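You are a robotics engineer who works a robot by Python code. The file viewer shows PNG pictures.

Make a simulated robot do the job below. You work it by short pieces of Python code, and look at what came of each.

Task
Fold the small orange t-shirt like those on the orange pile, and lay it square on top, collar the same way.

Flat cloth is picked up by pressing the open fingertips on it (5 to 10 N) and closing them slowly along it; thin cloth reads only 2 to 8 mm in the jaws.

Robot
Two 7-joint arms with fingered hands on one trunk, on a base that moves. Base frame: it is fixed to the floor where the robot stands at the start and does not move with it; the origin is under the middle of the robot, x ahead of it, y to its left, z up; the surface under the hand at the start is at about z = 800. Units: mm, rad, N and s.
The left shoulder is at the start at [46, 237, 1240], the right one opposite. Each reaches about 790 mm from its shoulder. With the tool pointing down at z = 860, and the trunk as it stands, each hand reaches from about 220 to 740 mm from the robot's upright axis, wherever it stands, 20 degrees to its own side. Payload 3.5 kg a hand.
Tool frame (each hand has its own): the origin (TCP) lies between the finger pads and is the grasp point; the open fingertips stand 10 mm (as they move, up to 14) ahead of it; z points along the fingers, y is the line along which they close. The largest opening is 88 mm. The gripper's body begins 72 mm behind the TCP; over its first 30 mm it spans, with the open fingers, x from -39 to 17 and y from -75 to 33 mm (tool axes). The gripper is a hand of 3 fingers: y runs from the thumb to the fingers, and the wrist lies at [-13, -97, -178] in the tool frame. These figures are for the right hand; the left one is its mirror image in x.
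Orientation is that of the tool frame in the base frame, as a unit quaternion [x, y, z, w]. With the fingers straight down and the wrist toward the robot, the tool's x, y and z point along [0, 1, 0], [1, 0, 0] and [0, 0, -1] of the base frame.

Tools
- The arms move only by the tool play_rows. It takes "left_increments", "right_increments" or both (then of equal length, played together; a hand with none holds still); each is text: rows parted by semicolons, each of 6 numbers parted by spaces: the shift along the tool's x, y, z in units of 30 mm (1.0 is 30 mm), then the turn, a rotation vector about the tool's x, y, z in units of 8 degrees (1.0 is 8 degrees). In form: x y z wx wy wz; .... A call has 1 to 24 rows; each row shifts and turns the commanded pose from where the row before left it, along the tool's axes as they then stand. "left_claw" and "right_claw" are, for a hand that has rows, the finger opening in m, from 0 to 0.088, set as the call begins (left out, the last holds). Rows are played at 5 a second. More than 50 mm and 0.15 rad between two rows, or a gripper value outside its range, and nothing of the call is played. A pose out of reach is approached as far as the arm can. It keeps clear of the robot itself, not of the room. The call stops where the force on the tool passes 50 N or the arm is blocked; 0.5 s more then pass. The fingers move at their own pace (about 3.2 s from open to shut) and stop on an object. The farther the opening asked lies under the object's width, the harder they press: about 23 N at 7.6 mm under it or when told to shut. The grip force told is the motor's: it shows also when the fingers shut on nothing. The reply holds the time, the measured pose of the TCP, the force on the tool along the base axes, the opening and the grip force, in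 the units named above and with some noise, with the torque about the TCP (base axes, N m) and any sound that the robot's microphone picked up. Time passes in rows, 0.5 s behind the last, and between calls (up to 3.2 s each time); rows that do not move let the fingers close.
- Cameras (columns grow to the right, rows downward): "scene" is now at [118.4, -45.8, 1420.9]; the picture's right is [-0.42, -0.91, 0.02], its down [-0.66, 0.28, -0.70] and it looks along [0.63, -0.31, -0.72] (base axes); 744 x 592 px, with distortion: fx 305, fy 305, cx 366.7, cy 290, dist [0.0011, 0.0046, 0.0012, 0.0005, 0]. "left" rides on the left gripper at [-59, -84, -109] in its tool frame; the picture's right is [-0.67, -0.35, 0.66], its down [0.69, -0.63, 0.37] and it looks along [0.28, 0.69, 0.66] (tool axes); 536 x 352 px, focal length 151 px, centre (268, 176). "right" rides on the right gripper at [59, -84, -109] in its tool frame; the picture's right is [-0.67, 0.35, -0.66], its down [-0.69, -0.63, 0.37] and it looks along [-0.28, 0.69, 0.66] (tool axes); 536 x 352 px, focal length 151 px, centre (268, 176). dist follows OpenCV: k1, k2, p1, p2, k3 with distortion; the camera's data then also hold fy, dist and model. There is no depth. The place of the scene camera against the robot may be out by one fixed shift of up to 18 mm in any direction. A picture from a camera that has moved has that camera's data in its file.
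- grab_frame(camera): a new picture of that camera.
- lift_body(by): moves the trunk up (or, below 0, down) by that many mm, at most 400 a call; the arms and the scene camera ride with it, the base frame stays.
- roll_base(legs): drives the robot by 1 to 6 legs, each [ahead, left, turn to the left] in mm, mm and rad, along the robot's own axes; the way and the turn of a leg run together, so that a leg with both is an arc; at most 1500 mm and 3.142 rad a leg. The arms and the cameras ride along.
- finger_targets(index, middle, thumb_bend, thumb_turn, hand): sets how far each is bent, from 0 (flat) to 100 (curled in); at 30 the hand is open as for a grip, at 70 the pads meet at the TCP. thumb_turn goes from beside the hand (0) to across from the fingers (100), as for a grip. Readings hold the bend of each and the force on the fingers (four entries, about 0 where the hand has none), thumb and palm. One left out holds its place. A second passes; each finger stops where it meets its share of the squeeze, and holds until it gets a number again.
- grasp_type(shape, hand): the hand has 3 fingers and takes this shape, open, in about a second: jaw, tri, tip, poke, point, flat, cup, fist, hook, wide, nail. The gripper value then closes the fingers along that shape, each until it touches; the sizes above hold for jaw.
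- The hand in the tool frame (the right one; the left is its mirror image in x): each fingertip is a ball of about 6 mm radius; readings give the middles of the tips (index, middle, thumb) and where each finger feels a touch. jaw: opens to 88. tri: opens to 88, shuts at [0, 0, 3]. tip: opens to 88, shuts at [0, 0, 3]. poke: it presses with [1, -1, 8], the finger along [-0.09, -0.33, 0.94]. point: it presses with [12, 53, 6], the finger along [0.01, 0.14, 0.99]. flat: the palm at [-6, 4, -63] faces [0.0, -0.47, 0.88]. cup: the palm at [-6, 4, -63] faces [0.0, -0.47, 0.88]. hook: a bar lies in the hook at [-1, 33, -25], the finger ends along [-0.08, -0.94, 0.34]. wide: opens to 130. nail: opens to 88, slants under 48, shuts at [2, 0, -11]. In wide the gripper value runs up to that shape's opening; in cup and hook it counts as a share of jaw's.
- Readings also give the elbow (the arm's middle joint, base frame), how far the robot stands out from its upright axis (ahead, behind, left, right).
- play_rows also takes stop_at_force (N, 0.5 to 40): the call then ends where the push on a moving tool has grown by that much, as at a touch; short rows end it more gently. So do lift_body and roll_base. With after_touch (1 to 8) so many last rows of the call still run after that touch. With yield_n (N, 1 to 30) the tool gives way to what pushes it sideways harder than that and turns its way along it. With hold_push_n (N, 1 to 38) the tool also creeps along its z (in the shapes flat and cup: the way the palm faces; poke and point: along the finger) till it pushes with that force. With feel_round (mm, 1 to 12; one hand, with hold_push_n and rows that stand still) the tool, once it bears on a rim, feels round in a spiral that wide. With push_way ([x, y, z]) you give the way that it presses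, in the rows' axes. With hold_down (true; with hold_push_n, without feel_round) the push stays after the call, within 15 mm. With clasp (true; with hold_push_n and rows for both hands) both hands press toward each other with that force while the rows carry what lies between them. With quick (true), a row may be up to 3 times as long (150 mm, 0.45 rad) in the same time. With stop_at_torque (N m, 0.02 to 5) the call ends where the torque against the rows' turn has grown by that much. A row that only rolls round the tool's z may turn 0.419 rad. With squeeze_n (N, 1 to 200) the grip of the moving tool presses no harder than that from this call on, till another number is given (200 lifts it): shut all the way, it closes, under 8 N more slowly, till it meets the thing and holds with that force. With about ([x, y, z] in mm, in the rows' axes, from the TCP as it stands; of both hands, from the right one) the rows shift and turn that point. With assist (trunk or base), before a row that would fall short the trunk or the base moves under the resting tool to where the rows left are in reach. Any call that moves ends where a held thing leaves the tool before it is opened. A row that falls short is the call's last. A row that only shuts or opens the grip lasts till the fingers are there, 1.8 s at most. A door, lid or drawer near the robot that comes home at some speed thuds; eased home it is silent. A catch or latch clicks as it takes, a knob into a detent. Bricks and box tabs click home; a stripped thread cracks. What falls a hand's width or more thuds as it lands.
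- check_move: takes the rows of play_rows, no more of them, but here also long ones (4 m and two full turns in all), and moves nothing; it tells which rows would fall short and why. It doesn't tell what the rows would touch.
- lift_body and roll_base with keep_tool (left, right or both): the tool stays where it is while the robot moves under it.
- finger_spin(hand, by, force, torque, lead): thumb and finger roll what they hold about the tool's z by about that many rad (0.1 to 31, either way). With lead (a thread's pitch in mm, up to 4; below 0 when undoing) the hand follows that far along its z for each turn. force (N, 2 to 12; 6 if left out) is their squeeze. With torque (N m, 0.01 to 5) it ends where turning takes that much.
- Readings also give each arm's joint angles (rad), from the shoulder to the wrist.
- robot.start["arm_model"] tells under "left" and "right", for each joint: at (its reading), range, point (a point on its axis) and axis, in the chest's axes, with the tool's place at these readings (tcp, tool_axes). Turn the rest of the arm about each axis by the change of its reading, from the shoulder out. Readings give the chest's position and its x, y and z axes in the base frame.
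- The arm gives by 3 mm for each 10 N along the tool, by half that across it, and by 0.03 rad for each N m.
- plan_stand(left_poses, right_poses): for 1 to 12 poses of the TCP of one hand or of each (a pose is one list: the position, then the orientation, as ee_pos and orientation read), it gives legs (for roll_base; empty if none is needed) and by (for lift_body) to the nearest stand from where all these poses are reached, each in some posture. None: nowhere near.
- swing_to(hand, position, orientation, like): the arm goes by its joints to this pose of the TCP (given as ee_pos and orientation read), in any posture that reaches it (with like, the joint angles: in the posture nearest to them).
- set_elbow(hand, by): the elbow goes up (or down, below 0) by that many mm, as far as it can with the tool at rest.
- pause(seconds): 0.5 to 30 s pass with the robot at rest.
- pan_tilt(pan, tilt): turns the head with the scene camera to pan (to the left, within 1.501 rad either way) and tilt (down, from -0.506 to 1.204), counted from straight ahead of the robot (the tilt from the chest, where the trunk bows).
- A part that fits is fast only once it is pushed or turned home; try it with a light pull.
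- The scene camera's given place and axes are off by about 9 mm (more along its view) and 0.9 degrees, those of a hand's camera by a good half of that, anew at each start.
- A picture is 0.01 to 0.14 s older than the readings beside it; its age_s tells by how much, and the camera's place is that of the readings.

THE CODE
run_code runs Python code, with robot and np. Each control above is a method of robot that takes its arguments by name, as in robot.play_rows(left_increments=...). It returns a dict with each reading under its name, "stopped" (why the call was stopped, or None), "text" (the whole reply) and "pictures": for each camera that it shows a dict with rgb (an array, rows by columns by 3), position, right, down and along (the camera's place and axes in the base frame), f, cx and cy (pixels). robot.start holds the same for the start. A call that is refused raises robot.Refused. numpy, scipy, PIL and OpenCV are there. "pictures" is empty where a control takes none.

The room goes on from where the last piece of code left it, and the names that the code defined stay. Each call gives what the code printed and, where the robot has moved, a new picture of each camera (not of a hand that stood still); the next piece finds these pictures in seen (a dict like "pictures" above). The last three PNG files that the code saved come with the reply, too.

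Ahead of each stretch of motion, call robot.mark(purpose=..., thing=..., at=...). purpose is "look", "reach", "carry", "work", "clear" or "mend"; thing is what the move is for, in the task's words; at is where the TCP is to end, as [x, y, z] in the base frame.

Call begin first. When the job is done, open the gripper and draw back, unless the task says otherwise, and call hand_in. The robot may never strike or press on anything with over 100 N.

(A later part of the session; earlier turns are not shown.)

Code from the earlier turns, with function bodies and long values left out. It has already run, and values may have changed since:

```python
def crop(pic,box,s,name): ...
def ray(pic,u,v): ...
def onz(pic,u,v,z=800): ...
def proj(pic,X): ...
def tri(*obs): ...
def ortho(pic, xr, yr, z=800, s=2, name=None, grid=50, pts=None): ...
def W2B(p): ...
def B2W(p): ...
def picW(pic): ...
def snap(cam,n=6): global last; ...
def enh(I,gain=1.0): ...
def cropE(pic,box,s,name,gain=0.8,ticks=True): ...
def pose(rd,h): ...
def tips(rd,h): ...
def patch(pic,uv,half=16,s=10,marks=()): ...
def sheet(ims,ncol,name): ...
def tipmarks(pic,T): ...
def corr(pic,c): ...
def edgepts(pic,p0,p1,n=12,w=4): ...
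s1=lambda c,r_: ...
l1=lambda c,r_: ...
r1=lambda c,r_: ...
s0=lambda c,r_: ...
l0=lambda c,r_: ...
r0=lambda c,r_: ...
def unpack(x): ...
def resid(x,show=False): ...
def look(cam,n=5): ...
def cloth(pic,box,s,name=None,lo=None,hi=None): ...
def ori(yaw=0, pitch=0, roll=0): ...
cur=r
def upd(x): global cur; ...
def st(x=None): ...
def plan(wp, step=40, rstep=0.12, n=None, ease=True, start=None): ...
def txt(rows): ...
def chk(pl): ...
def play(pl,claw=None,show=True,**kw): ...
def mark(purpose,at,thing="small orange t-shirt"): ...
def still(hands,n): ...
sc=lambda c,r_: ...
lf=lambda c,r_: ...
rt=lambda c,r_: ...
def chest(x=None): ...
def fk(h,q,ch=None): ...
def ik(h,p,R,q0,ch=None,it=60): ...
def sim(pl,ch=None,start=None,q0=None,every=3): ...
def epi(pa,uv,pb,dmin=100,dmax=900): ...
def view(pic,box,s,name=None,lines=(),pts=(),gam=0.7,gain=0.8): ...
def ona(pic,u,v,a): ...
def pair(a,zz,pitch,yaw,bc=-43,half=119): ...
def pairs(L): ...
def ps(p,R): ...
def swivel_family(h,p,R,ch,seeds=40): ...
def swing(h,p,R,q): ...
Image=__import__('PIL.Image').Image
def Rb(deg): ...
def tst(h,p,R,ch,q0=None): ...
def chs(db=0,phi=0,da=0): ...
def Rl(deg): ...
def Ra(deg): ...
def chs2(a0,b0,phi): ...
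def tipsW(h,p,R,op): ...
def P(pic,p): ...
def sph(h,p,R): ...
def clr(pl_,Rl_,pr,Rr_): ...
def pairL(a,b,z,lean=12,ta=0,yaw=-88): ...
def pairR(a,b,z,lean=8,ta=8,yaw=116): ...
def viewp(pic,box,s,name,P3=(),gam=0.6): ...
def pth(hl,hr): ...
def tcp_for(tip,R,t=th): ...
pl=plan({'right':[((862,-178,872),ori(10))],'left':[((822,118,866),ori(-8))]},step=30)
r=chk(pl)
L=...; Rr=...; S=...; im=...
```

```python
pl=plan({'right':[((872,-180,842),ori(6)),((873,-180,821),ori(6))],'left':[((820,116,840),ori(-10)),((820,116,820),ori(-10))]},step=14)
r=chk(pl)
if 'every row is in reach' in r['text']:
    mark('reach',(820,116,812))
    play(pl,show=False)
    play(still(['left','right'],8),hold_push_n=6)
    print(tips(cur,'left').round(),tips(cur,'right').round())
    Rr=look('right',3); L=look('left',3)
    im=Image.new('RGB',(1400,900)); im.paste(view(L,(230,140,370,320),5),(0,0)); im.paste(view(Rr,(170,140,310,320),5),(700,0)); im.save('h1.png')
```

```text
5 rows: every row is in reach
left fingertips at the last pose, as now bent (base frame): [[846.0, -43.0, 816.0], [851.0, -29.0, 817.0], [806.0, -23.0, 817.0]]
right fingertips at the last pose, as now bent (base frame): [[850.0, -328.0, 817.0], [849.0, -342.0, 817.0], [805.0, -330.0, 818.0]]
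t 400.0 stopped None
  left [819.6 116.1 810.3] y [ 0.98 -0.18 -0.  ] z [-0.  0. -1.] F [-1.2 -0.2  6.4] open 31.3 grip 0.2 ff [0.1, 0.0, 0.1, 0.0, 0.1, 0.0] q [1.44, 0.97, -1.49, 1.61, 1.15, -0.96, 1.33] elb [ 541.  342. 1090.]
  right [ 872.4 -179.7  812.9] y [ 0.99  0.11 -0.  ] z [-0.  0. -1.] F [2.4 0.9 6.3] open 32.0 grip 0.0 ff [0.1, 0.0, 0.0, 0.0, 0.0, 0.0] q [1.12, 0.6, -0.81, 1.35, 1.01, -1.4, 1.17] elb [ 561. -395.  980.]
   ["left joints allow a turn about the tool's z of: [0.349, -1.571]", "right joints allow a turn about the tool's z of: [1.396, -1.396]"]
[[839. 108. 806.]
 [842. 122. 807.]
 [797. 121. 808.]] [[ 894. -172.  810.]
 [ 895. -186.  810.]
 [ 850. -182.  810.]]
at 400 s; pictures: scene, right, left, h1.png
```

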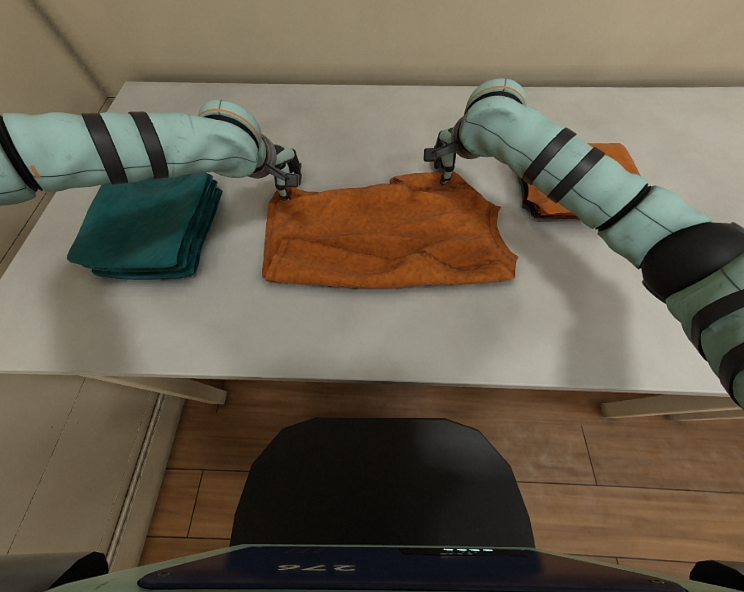

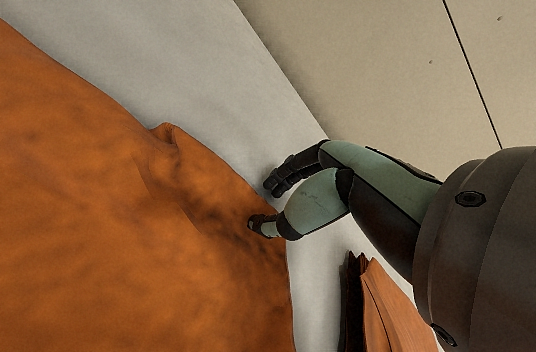

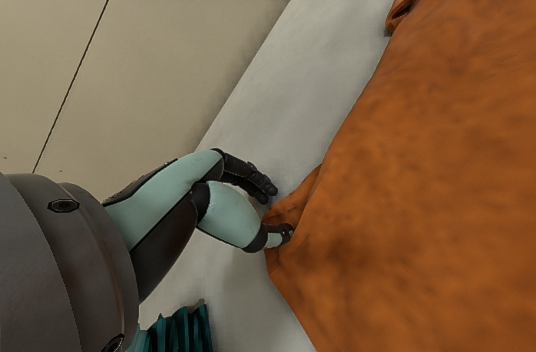

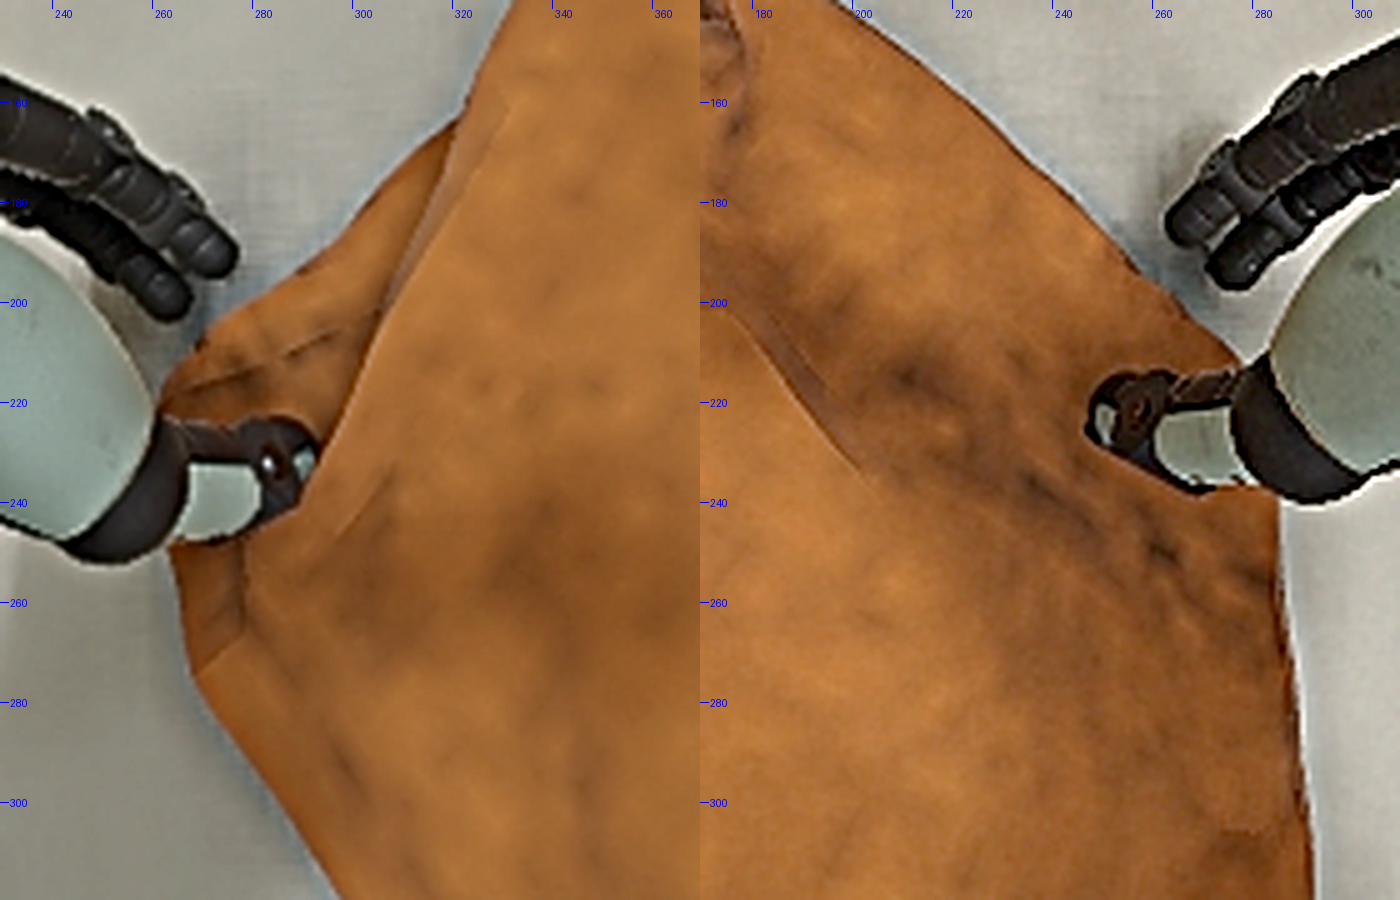

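```python
mark('work',(835,120,838))
play(still(['left','right'],10),claw={'left':0,'right':0},hold_push_n=6,squeeze_n=14)
print(tips(cur,'left').round(),tips(cur,'right').round())
pl=plan({'right':[((878,-182,840),None)],'left':[((834,120,838),None)]},step=8)
play(pl)
S=look('scene',5); Rr=look('right',3); L=look('left',3)
ortho(S,(560,920),(-350,200),805,2.5,'o1.png')
im=Image.new('RGB',(1400,900)); im.paste(view(L,(230,140,370,320),5),(0,0)); im.paste(view(Rr,(170,140,310,320),5),(700,0)); im.save('h1.png')
```

```text
t 404.0 stopped None
  left [819.3 115.8 810.7] y [ 0.98 -0.18  0.  ] z [ 0.  0. -1.] F [-1.5  1.4  5.7] open 0.0 grip 14.0 ff [0.0, 0.1, 0.0, 0.0, 0.0, 0.0] q [1.44, 0.97, -1.49, 1.61, 1.14, -0.96, 1.34] elb [ 540.  343. 1090.]
  right [ 872.4 -179.6  813.2] y [ 0.99  0.11 -0.  ] z [-0.  0. -1.] F [-0.3  0.8  6.4] open 0.0 grip 13.5 ff [0.0, 0.0, 0.2, 0.1, 0.1, 0.1] q [1.12, 0.6, -0.8, 1.35, 1.01, -1.4, 1.17] elb [ 561. -395.  980.]
   ["left joints allow a turn about the tool's z of: [0.349, -1.571]", "right joints allow a turn about the tool's z of: [1.396, -1.396]"]
[[818. 112. 807.]
 [821. 125. 808.]
 [811. 118. 808.]] [[ 872. -173.  810.]
 [ 875. -189.  810.]
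 [ 864. -182.  810.]]
t 405.5 stopped None
  left [834.7 120.6 834.9] y [ 0.98 -0.18 -0.  ] z [-0.  0. -1.] F [-1.3 -2.1  0.4] open 0.0 grip 14.0 ff [0.0, 0.0, 0.1, 0.0, 0.0, 0.1] q [1.48, 0.98, -1.47, 1.58, 1.23, -0.96, 1.26] elb [ 542.  341. 1103.]
  right [ 879.1 -182.6  837.8] y [ 0.99  0.11 -0.  ] z [-0.  0. -1.] F [0.9 0.3 0.9] open 0.0 grip 14.0 ff [0.0, 0.0, 0.1, 0.0, 0.1, 0.1] q [1.15, 0.62, -0.78, 1.36, 1.06, -1.45, 1.17] elb [ 566. -396.  991.]
   ["left joints allow a turn about the tool's z of: [1.571, -2.094]", "right joints allow a turn about the tool's z of: [1.396, -1.396]"]
at 406 s; pictures: scene, right, left, o1.png, h1.png
```

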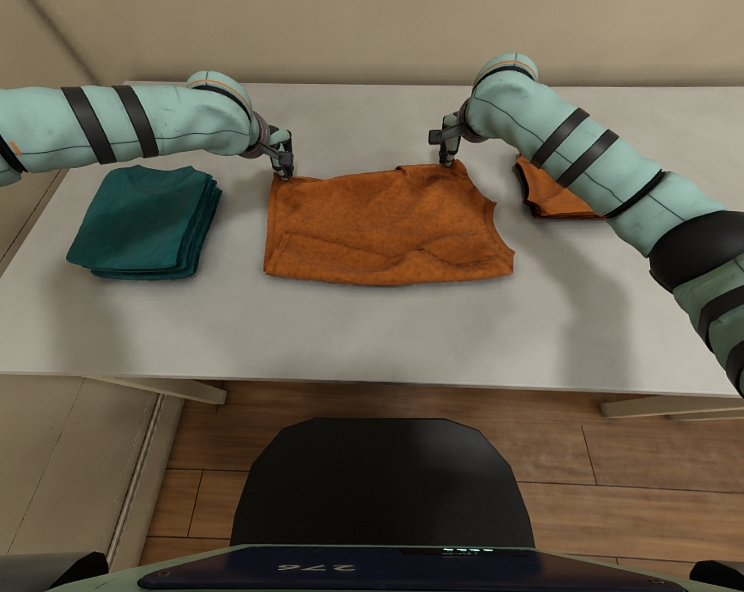

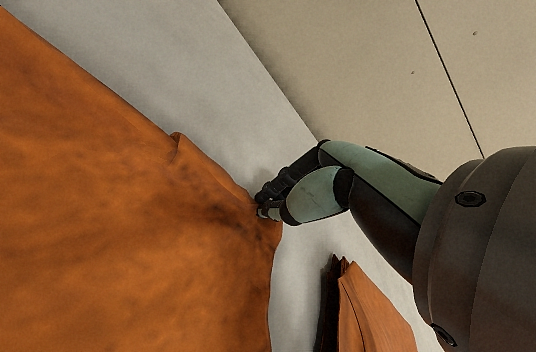

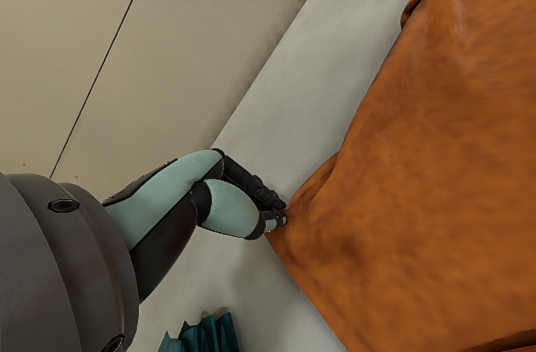

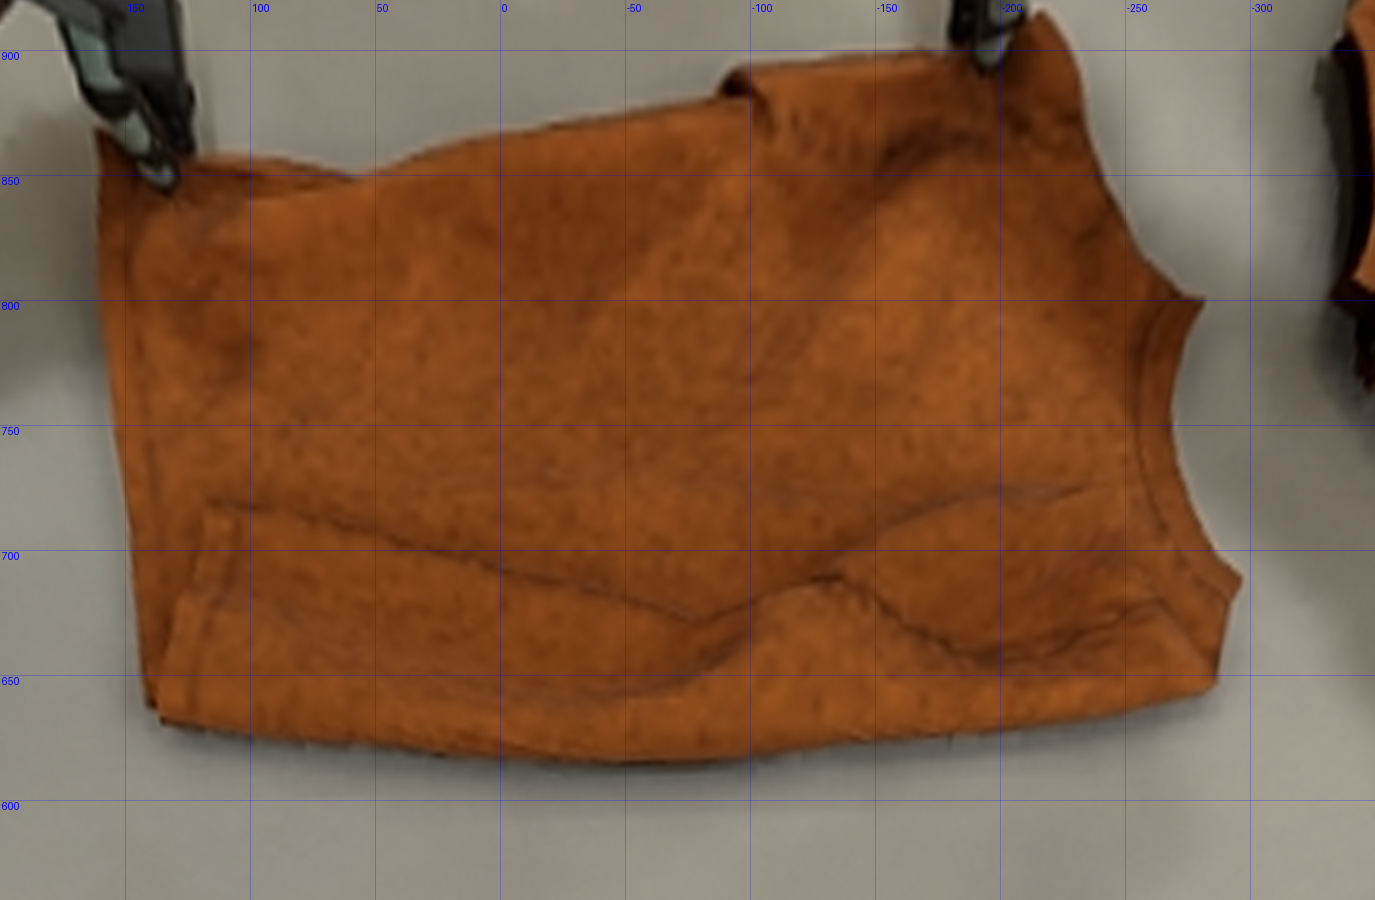

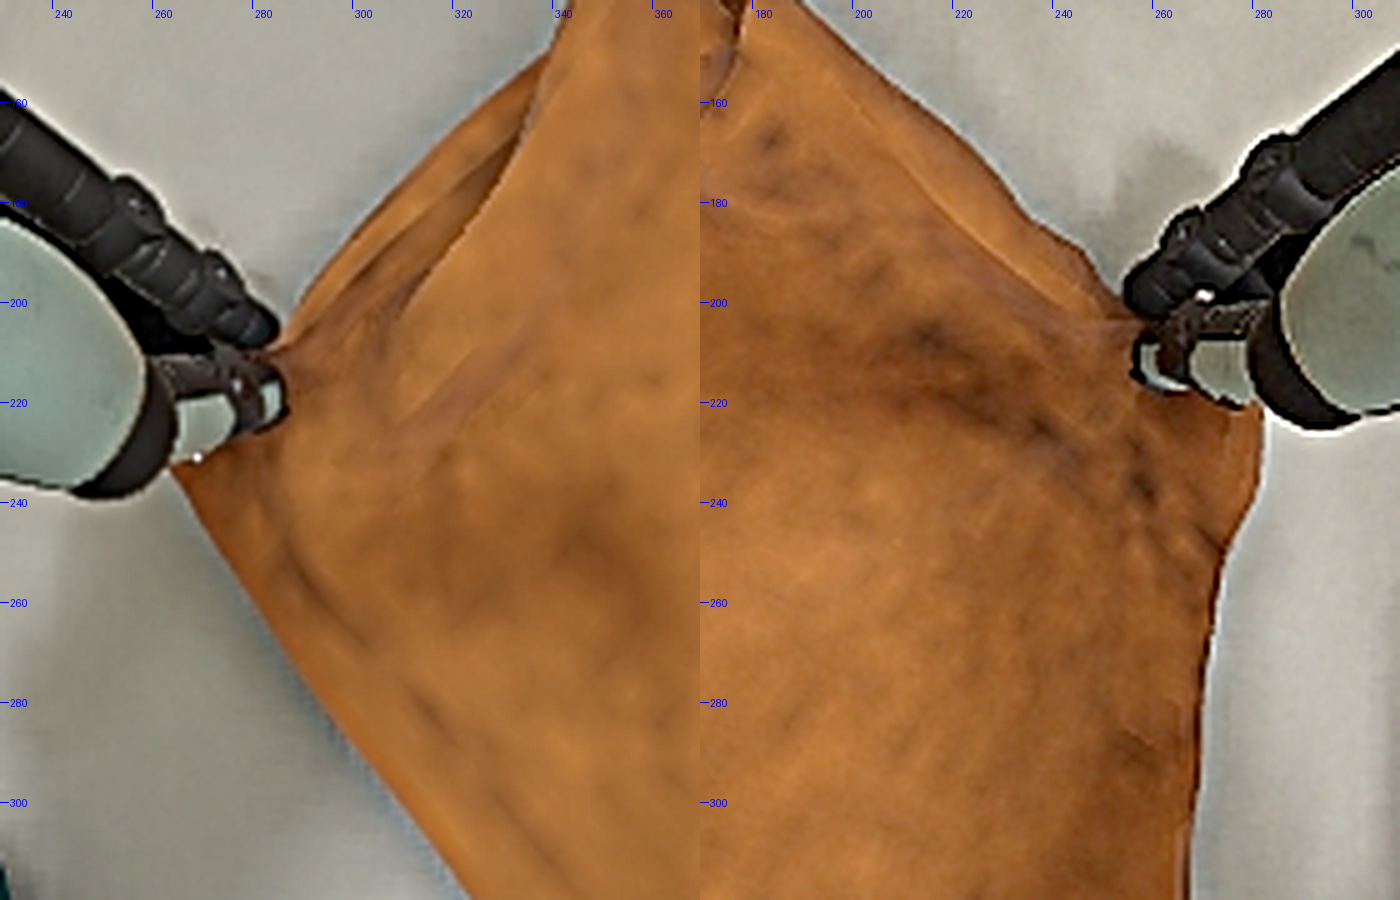

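```python
wl=[((812,118,853),Rl(6)@ori(-10)),((780,114,860),Rl(14)@ori(-8)),((752,111,851),Rl(22)@ori(-6)),((735,109,834),Rl(28)@ori(-5))]
wr=[((850,-187,864),Rl(6)@ori(7)),((812,-192,874),Rl(14)@ori(8)),((775,-196,861),Rl(22)@ori(9)),((752,-199,839),Rl(28)@ori(10))]
pl=plan({'left':wl,'right':wr},step=13,rstep=0.06)
r=chk(pl); sim(pl,every=6)
if 'every row is in reach' in r['text']:
    mark('work',wl[-1][0])
    play(pl)
    S=look('scene',5); Rr=look('right',3); L=look('left',3)
    ortho(S,(560,920),(-350,200),812,2.5,'o1.png')
    im=Image.new('RGB',(1072,1408)); im.paste(view(L,(0,0,536,352),2),(0,0)); im.paste(view(Rr,(0,0,536,352),2),(0,704)); im.save('h1.png')
```

```text
13 rows: every row is in reach
left fingertips at the last pose, as now bent (base frame): [[742.0, -28.0, 831.0], [746.0, -15.0, 832.0], [736.0, -20.0, 827.0]]
right fingertips at the last pose, as now bent (base frame): [[707.0, -323.0, 836.0], [708.0, -339.0, 837.0], [700.0, -332.0, 833.0]]
left 0 [832. 120. 839.] q [ 1.48  0.98 -1.47  1.6   1.2  -0.97  1.29] margin 0.92 elb [ 544.  345. 1102.] wr [ 736.  149. 1015.] 
left 6 [778. 114. 860.] q [ 1.36  1.12 -1.41  2.01  0.76 -1.19  1.77] margin 0.51 elb [ 512.  382. 1093.] wr [ 642.  140. 1009.] 
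left 12 [735. 109. 834.] q [ 1.12  1.08 -1.41  2.18  0.32 -1.46  2.1 ] margin 0.33 elb [ 489.  391. 1038.] wr [567. 130. 946.] 
right 0 [ 875. -183.  843.] q [ 1.14  0.63 -0.78  1.39  1.05 -1.45  1.18] margin 1.03 elb [ 566. -400.  990.] wr [ 778. -207. 1019.] 
right 6 [ 810. -192.  874.] q [ 0.95  0.8  -0.76  1.9   0.82 -1.54  1.42] margin 0.61 elb [ 524. -458.  971.] wr [ 674. -218. 1023.] 
right 12 [ 752. -199.  839.] q [ 0.7   0.85 -0.85  2.14  0.31 -1.43  1.55] margin 0.37 elb [ 465. -488.  932.] wr [ 586. -228.  952.] 
t 408.9 stopped None
  left [735.2 108.2 834.5] y [ 0.88 -0.09  0.47] z [ 0.47  0.   -0.88] F [-0.8  0.2 -1.3] open 0.0 grip 14.2 ff [0.1, 0.0, 0.1, 0.0, 0.0, 0.1] q [1.11, 1.09, -1.4, 2.19, 0.32, -1.46, 2.1] elb [ 486.  390. 1038.]
  right [ 751.5 -197.9  839.4] y [0.87 0.17 0.46] z [ 0.47 -0.   -0.88] F [ 2.2 -0.   1.7] open 0.0 grip 13.5 ff [0.0, 0.1, 0.0, 0.1, 0.1, 0.0] q [0.7, 0.84, -0.85, 2.15, 0.32, -1.46, 1.56] elb [ 465. -488.  931.]
   ["left joints allow a turn about the tool's z of: [5.411, -1.92]", "right joints allow a turn about the tool's z of: [1.571, -1.396]"]
at 409 s; pictures: scene, right, left, o1.png, h1.png
```

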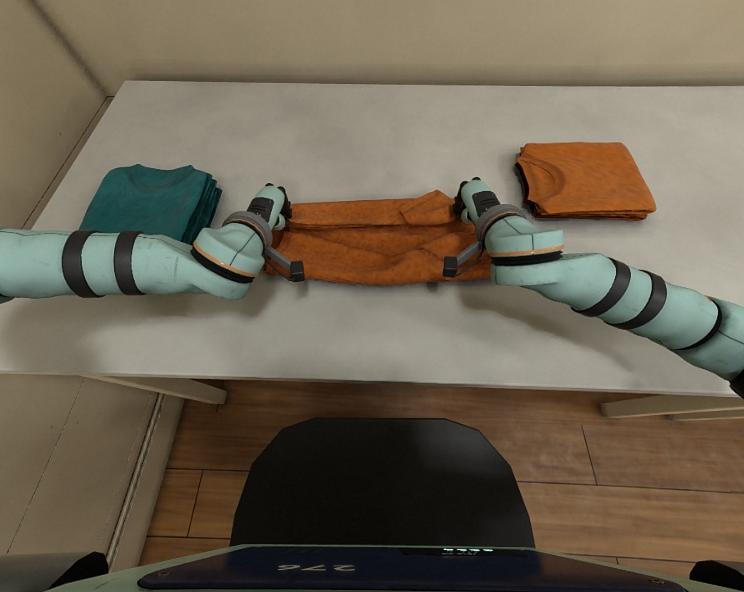

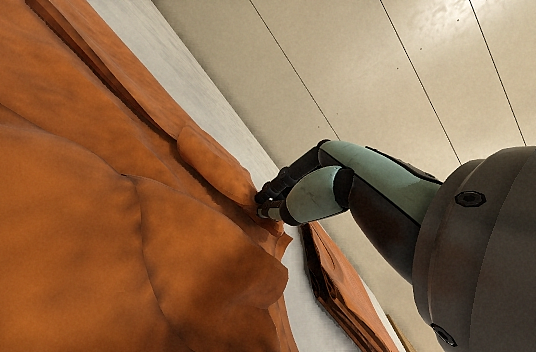

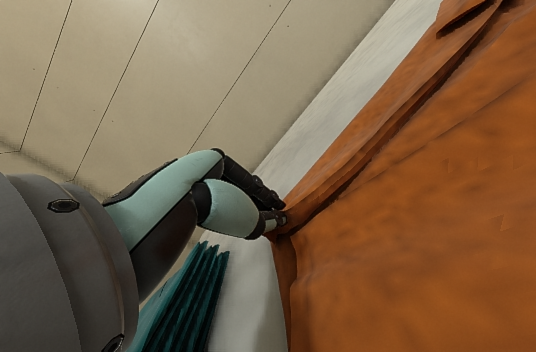

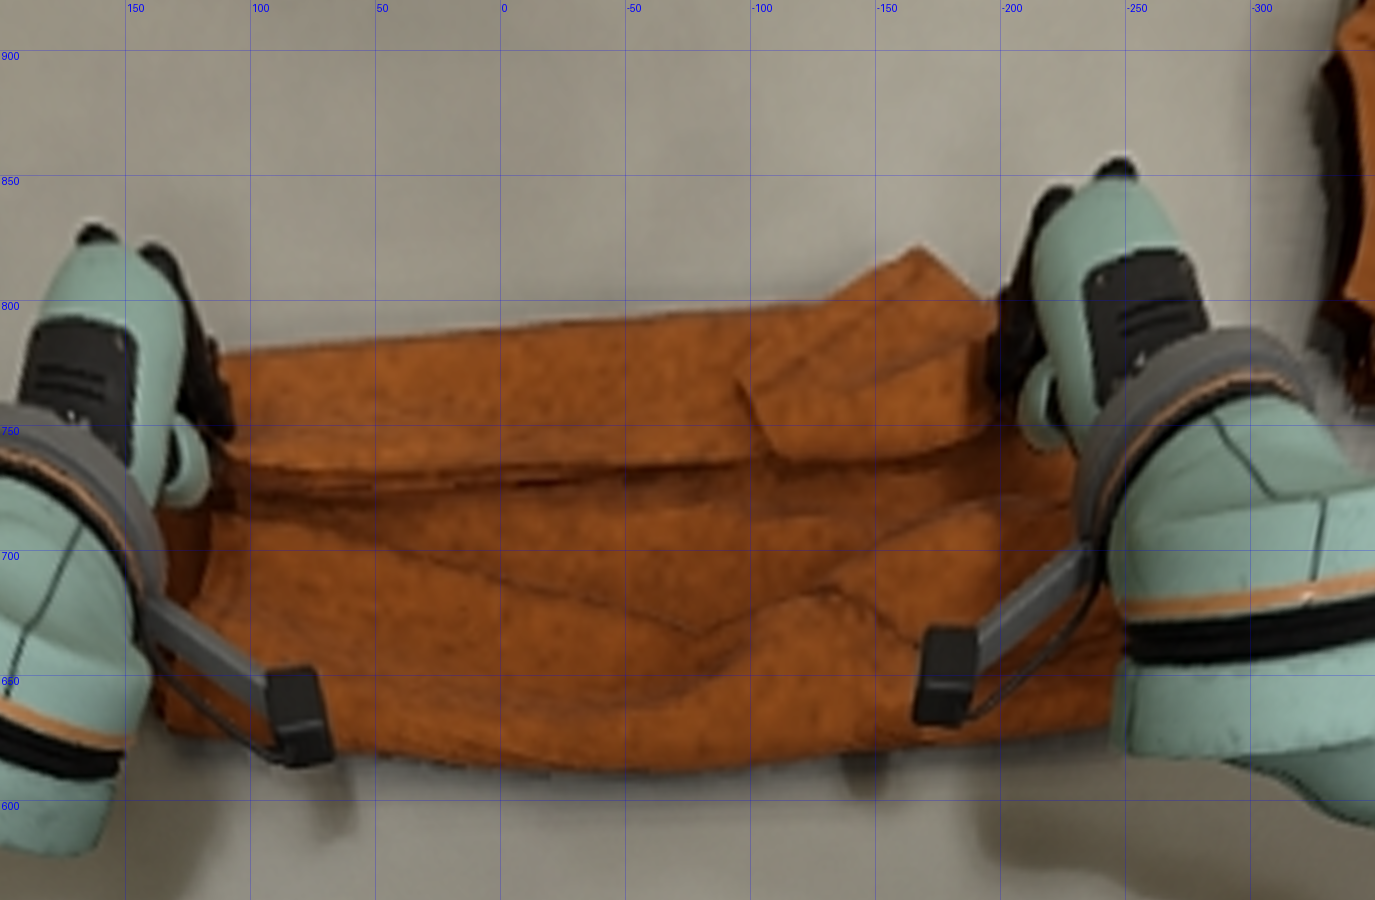

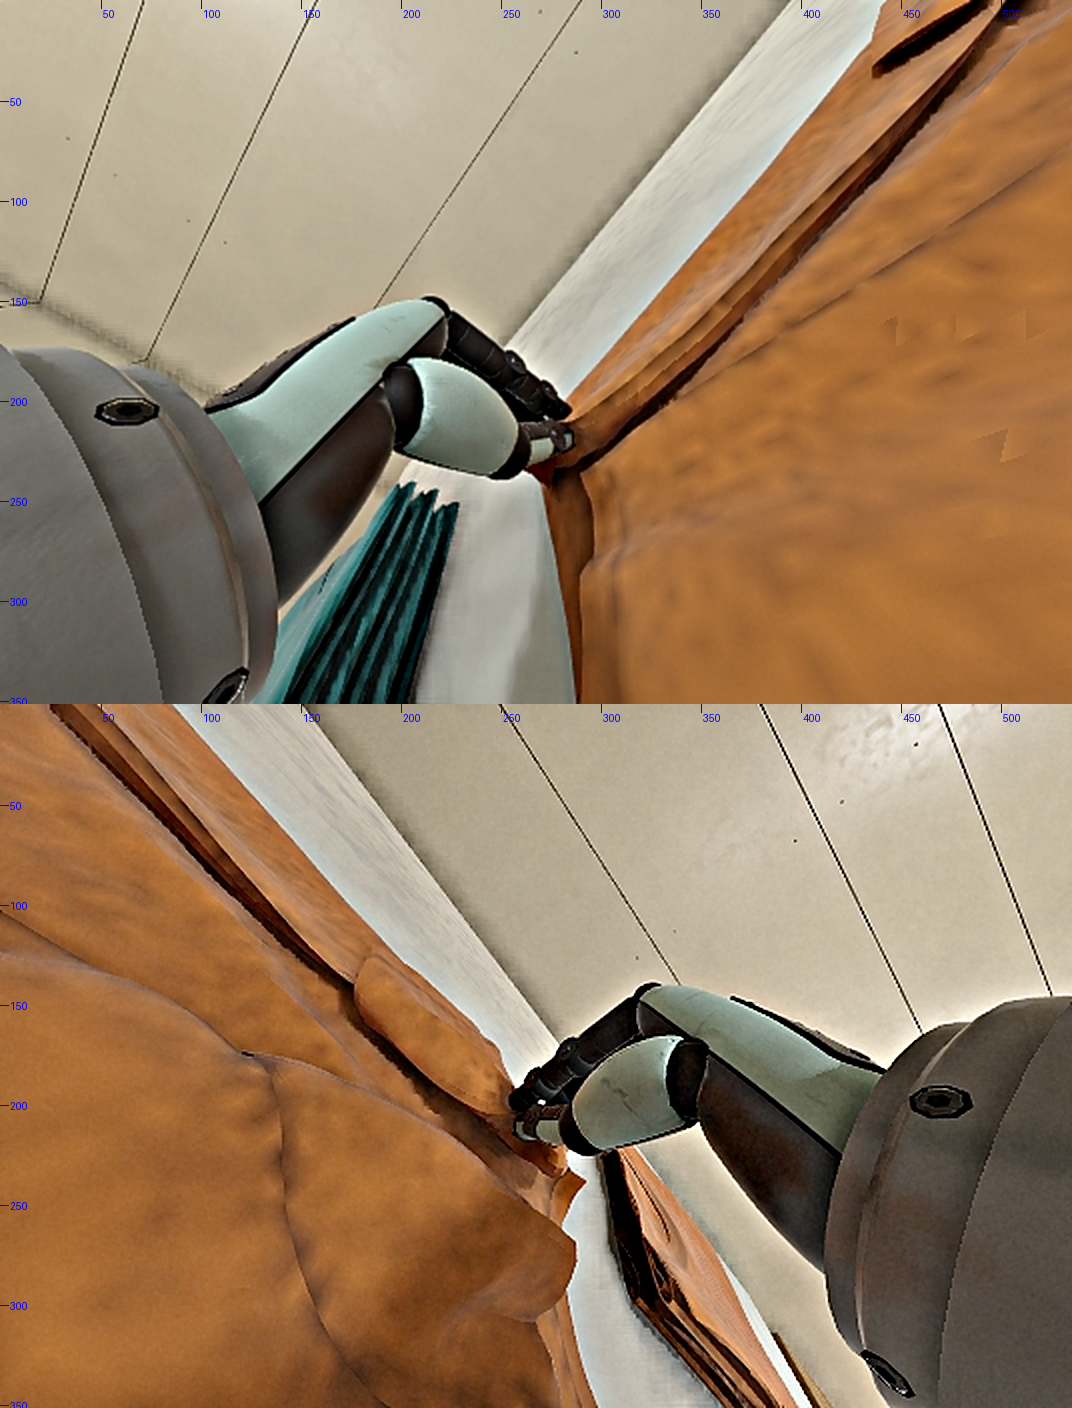

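```python
pl=plan({'left':[((732,109,830),None)],'right':[((743,-199,834),None)]},step=6)
play(pl,show=False)
mark('clear',(722,112,880))
play(still(['left','right'],6),claw={'left':30,'right':32},show=False)
pl=plan({'left':[((727,110,850),Rl(24)@ori(-5)),((722,108,880),Rl(16)@ori(-12))],'right':[((738,-200,854),Rl(24)@ori(10)),((736,-204,884),Rl(16)@ori(18))]},step=14,rstep=0.08)
play(pl)
S=look('scene',5); Rr=look('right',3); L=look('left',3)
ortho(S,(560,920),(-350,200),812,2.5,'o1.png')
im=Image.new('RGB',(1072,1408)); im.paste(view(L,(0,0,536,352),2),(0,0)); im.paste(view(Rr,(0,0,536,352),2),(0,704)); im.save('h1.png')
```

```text
t 414.3 stopped None
  left [721.8 108.6 880.3] y [ 0.94 -0.2   0.27] z [ 0.28  0.   -0.96] F [-0.2 -1.2  0.3] open 29.2 grip 0.1 ff [0.0, 0.1, 0.0, 0.1, 0.1, 0.0] q [1.33, 1.22, -1.38, 2.27, 0.75, -1.31, 1.83] elb [ 488.  402. 1103.]
  right [ 736.6 -203.4  883.2] y [0.91 0.31 0.26] z [ 0.28  0.   -0.96] F [2.6 0.6 0.1] open 30.9 grip 0.0 ff [0.1, 0.0, 0.0, 0.0, 0.0, 0.0] q [0.85, 0.97, -0.75, 2.22, 0.86, -1.54, 1.4] elb [ 488. -507.  982.]
   ["left joints allow a turn about the tool's z of: [0.873, -0.873]", "right joints allow a turn about the tool's z of: [1.571, -5.061]"]
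at 414 s; pictures: scene, right, left, o1.png, h1.png
```

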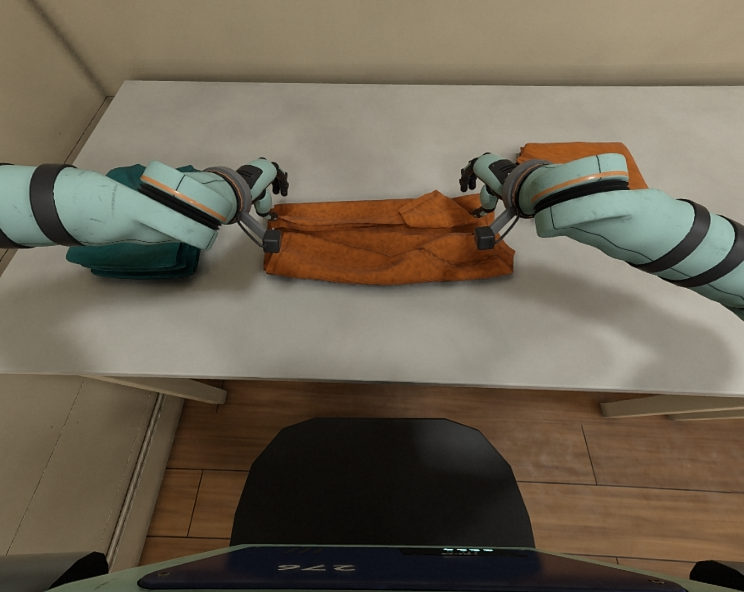

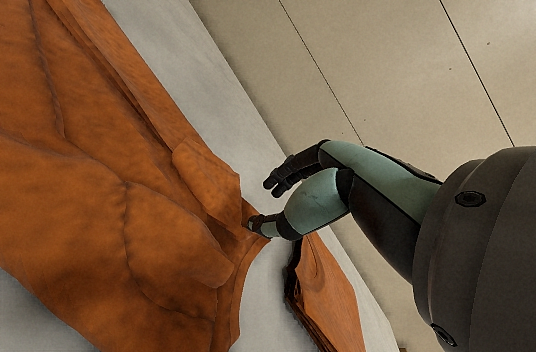

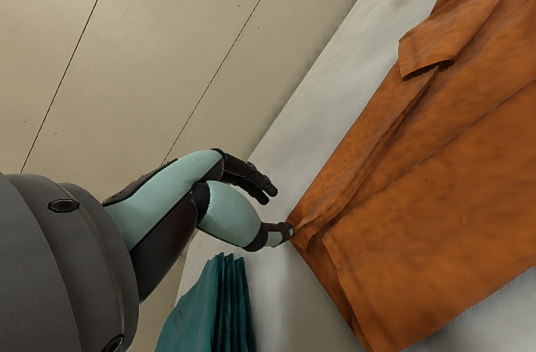

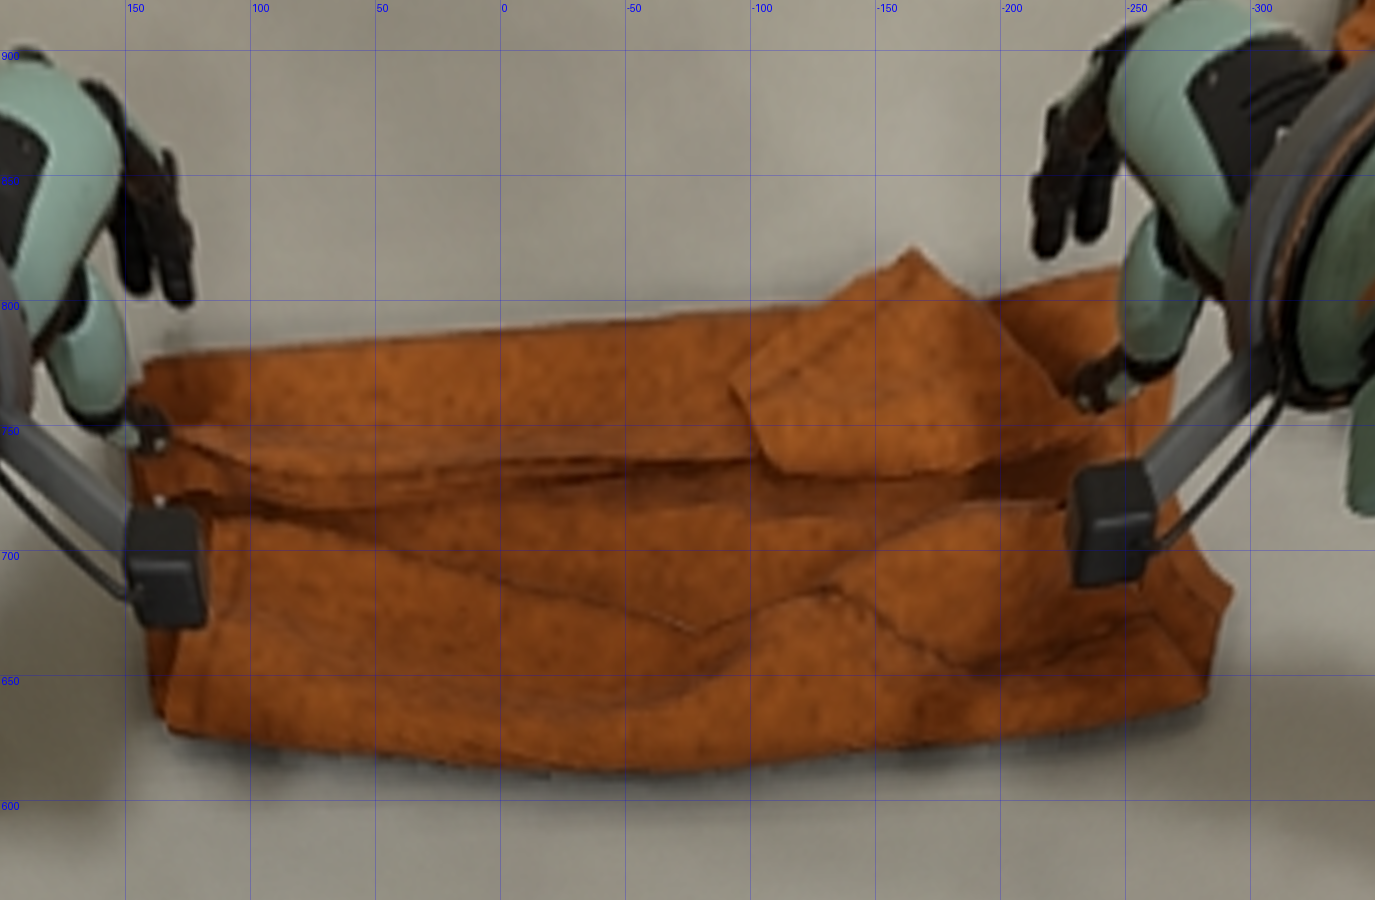

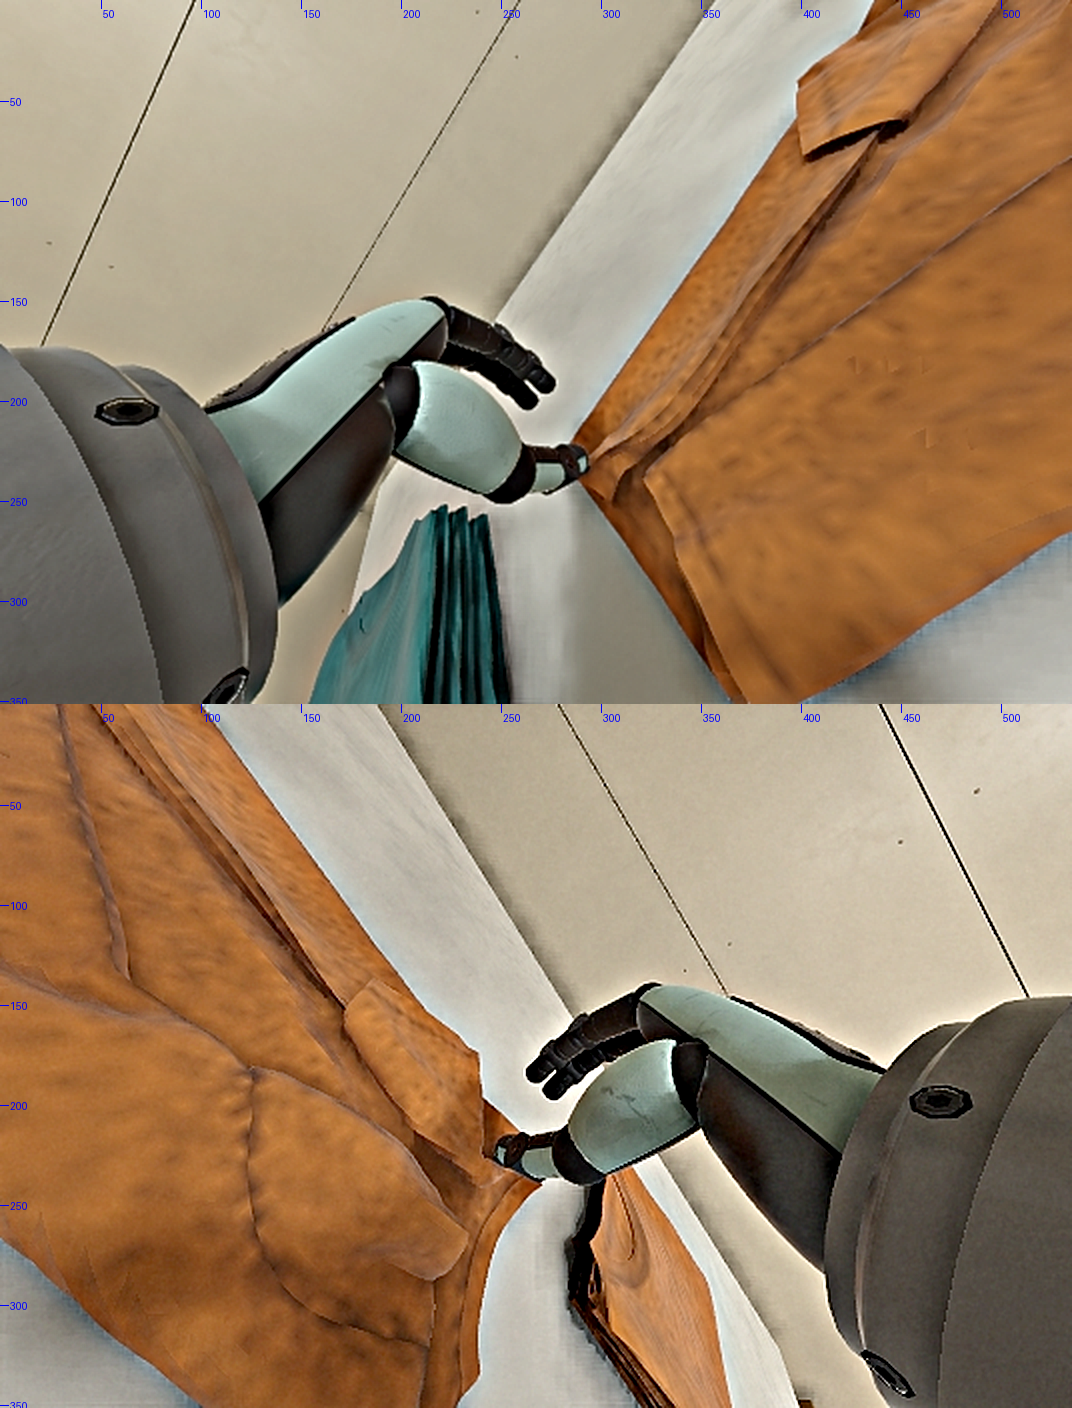

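```python
hl=[(690,-90,900,8,0,-55),(655,-268,872,0,0,-85)]
hr=[(775,-235,900,6,0,55),(797,-250,874,0,0,88)]
pl=plan(pth(hl,hr),step=36,rstep=0.11)
r=chk(pl); q=sim(pl,every=4)
print(clr(*pairL(*hl[-1]),*pairR(*hr[-1])))
st0={'left':pairL(*hl[-1]),'right':pairR(*hr[-1])}
hl2=[(655,-275,812,0,0,-85),(652,-245,890,0,-3,-85),(645,-160,975,0,-8,-85),(640,-60,1005,2,-12,-85),(634,40,975,4,-16,-85),(628,115,900,6,-20,-85),(626,143,848,6,-22,-85)]
hr2=[(797,-255,812,0,0,88),(795,-228,890,0,-2,88),(789,-150,975,2,-4,88),(784,-55,1005,4,-6,88),(778,40,975,6,-8,88),(774,112,900,8,-10,88),(772,137,848,8,-12,88)]
pl2=plan(pth(hl2,hr2),step=30,start=st0)
q2=sim(pl2,start=st0,q0=q,every=3)
for a_,b_ in zip(hl2,hr2): print(clr(*pairL(*a_),*pairR(*b_)),end=' ')
```

```text
14 rows: every row is in reach
left fingertips at the last pose, as now bent (base frame): [[588.0, -399.0, 870.0], [602.0, -401.0, 870.0], [597.0, -358.0, 870.0]]
right fingertips at the last pose, as now bent (base frame): [[740.0, -365.0, 872.0], [753.0, -368.0, 872.0], [735.0, -410.0, 872.0]]
left 0 [720.  96. 884.] q [ 1.35  1.2  -1.39  2.25  0.77 -1.29  1.78] margin 0.26 elb [ 496.  397. 1103.] wr [ 585.  133. 1030.] 
left 4 [704.  -8. 898.] q [ 1.55  0.98 -1.44  2.15  0.99 -1.13  1.4 ] margin 0.36 elb [ 548.  339. 1119.] wr [ 603.   64. 1059.] 
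left 8 [ 684. -124.  899.] q [ 1.7   0.68 -1.48  1.89  1.28 -0.94  0.95] margin 0.62 elb [ 589.  246. 1132.] wr [ 628.  -32. 1071.] 
left 12 [ 658. -251.  876.] q [ 1.74  0.26 -1.46  1.4   1.76 -0.86  0.26] margin 0.66 elb [ 596.  123. 1106.] wr [ 656. -153. 1054.] 
left 13 [ 655. -268.  872.] q [ 1.73  0.19 -1.44  1.3   1.82 -0.89  0.16] margin 0.59 elb [ 592.  105. 1098.] wr [ 659. -170. 1050.] 
right 0 [ 740. -206.  886.] q [ 0.86  1.   -0.75  2.2   0.89 -1.47  1.32] margin 0.31 elb [ 489. -510.  990.] wr [ 609. -252. 1034.] 
right 4 [ 761. -224.  899.] q [ 0.98  1.14 -0.77  2.01  1.29 -1.12  0.68] margin 0.51 elb [ 494. -528. 1039.] wr [ 667. -300. 1061.] 
right 8 [ 780. -239.  899.] q [ 1.08  1.11 -0.8   1.72  1.83 -1.15 -0.02] margin 0.79 elb [ 512. -516. 1052.] wr [ 730. -331. 1072.] 
right 12 [ 795. -249.  878.] q [ 1.16  0.95 -0.81  1.34  2.24 -1.49 -0.55] margin 0.62 elb [ 543. -478. 1041.] wr [ 798. -347. 1055.] 
right 13 [ 797. -250.  874.] q [ 1.18  0.93 -0.81  1.29  2.28 -1.54 -0.6 ] margin 0.58 elb [ 547. -471. 1040.] wr [ 806. -347. 1052.] 
(np.float64(38.0), 8, 14)
left 0 [ 655. -272.  849.] q [ 1.69  0.16 -1.46  1.26  1.79 -0.86  0.13] margin 0.56 elb [ 589.   99. 1083.] wr [ 659. -174. 1026.] 
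left 3 [ 654. -266.  840.] q [ 1.66  0.18 -1.46  1.3   1.75 -0.81  0.13] margin 0.58 elb [ 590.  109. 1075.] wr [ 658. -164. 1015.] 
left 6 [ 650. -220.  926.] q [ 1.74  0.44 -1.39  1.59  1.82 -0.85  0.22] margin 0.84 elb [ 600.  173. 1125.] wr [ 654. -108. 1095.] 
left 9 [ 644. -151.  979.] q [ 1.73  0.71 -1.3   1.83  1.92 -0.87  0.19] margin 0.68 elb [ 587.  252. 1149.] wr [ 648.  -29. 1141.] 
left 12 [ 640.  -67. 1005.] q [ 1.63  1.01 -1.19  2.03  2.04 -0.87  0.03] margin 0.48 elb [ 547.  337. 1150.] wr [ 639.   65. 1159.] 
left 15 [635.  19. 985.] q [ 1.39  1.28 -1.07  2.14  2.2  -0.83 -0.3 ] margin 0.38 elb [ 484.  408. 1130.] wr [ 628.  160. 1131.] 
left 18 [630.  88. 935.] q [ 1.06  1.43 -0.95  2.13  2.39 -0.78 -0.74] margin 0.38 elb [ 424.  445. 1107.] wr [ 618.  237. 1072.] 
left 21 [626. 137. 862.] q [ 0.74  1.42 -0.86  2.01  2.57 -0.79 -1.17] margin 0.29 elb [ 390.  456. 1070.] wr [612. 293. 991.] 
left 22 [626. 143. 848.] q [ 0.7   1.41 -0.85  1.97  2.59 -0.8  -1.22] margin 0.27 elb [ 386.  456. 1062.] wr [612. 300. 976.] 
right 0 [ 797. -253.  850.] q [ 1.14  0.91 -0.81  1.26  2.25 -1.51 -0.65] margin 0.61 elb [ 545. -469. 1028.] wr [ 806. -350. 1028.] 
right 3 [ 796. -247.  840.] q [ 1.14  0.89 -0.83  1.26  2.22 -1.5  -0.64] margin 0.65 elb [ 546. -465. 1024.] wr [ 806. -341. 1019.] 
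right 6 [ 793. -205.  926.] q [ 1.32  0.91 -0.86  1.37  2.26 -1.57 -0.4 ] margin 0.60 elb [ 565. -455. 1069.] wr [ 800. -294. 1108.] 
right 9 [ 788. -142.  979.] q [ 1.48  0.83 -0.92  1.39  2.24 -1.59 -0.22] margin 0.63 elb [ 588. -419. 1101.] wr [ 791. -226. 1164.] 
right 12 [ 784.  -61. 1005.] q [ 1.63  0.65 -0.98  1.3   2.17 -1.58 -0.1 ] margin 0.70 elb [ 608. -358. 1123.] wr [ 782. -140. 1192.] 
right 15 [779.  20. 985.] q [ 1.7   0.43 -1.04  1.15  2.04 -1.5  -0.07] margin 0.82 elb [ 613. -287. 1121.] wr [ 771.  -53. 1174.] 
right 18 [775.  87. 935.] q [ 1.71  0.19 -1.09  0.92  1.91 -1.4  -0.13] margin 0.59 elb [ 602. -218. 1103.] wr [ 762.   19. 1125.] 
right 21 [772. 132. 862.] q [ 1.7  -0.1  -1.11  0.49  1.83 -1.27 -0.35] margin 0.30 elb [ 566. -141. 1078.] wr [ 757.   72. 1055.] 
right 22 [772. 137. 848.] q [ 1.72 -0.19 -1.09  0.31  1.84 -1.24 -0.46] margin 0.21 elb [ 549. -118. 1077.] wr [ 756.   79. 1042.] 
(np.float64(36.0), 8, 14) (np.float64(40.0), 8, 14) (np.float64(42.0), 7, 14) (np.float64(43.0), 7, 14) (np.float64(43.0), 7, 14) (np.float64(45.0), 7, 14) (np.float64(47.0), 7, 14)
at 414 s; pictures: scene
```

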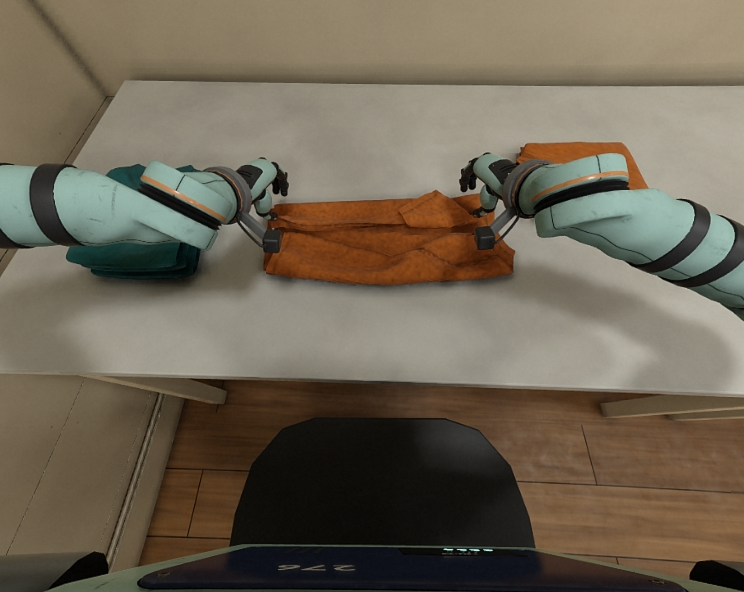

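```python
mark('reach',(655,-275,812))
play(pl,claw={'left':32,'right':32})
S=look('scene',5); Rr=look('right',4); L=look('left',4)
a=ortho(L,(600,860),(-340,-140),810,3.5,grid=20); b=ortho(Rr,(600,860),(-340,-140),810,3.5,grid=20)
im=Image.new('RGB',(a.width*2,a.height)); im.paste(a,(0,0)); im.paste(b,(a.width,0)); im.save('o2.png')
im=Image.new('RGB',(1072,1408)); im.paste(view(L,(0,0,536,352),2),(0,0)); im.paste(view(Rr,(0,0,536,352),2),(0,704)); im.save('h1.png')
```

```text
t 418.2 stopped None
  left [ 652.7 -268.9  873.4] y [ 0.08 -1.    0.  ] z [-0.01 -0.   -1.  ] F [-0.7 -1.  -0.7] open 30.9 grip 0.1 ff [0.0, 0.0, 0.1, 0.1, 0.0, 0.0] q [1.72, 0.21, -1.42, 1.34, 1.81, -0.9, 0.18] elb [ 591.  107. 1097.]
  right [ 796.9 -251.5  874.2] y [0.03 1.   0.  ] z [ 0.  0. -1.] F [0.7 0.2 1.1] open 30.9 grip 0.0 ff [0.0, 0.0, 0.0, 0.0, 0.0, 0.1] q [1.16, 0.93, -0.78, 1.31, 2.26, -1.56, -0.57] elb [ 545. -474. 1036.]
   ["left joints allow a turn about the tool's z of: [0.873, -1.222]", "right joints allow a turn about the tool's z of: [1.222, -1.222]"]
at 418 s; pictures: scene, right, left, o2.png, h1.png
```

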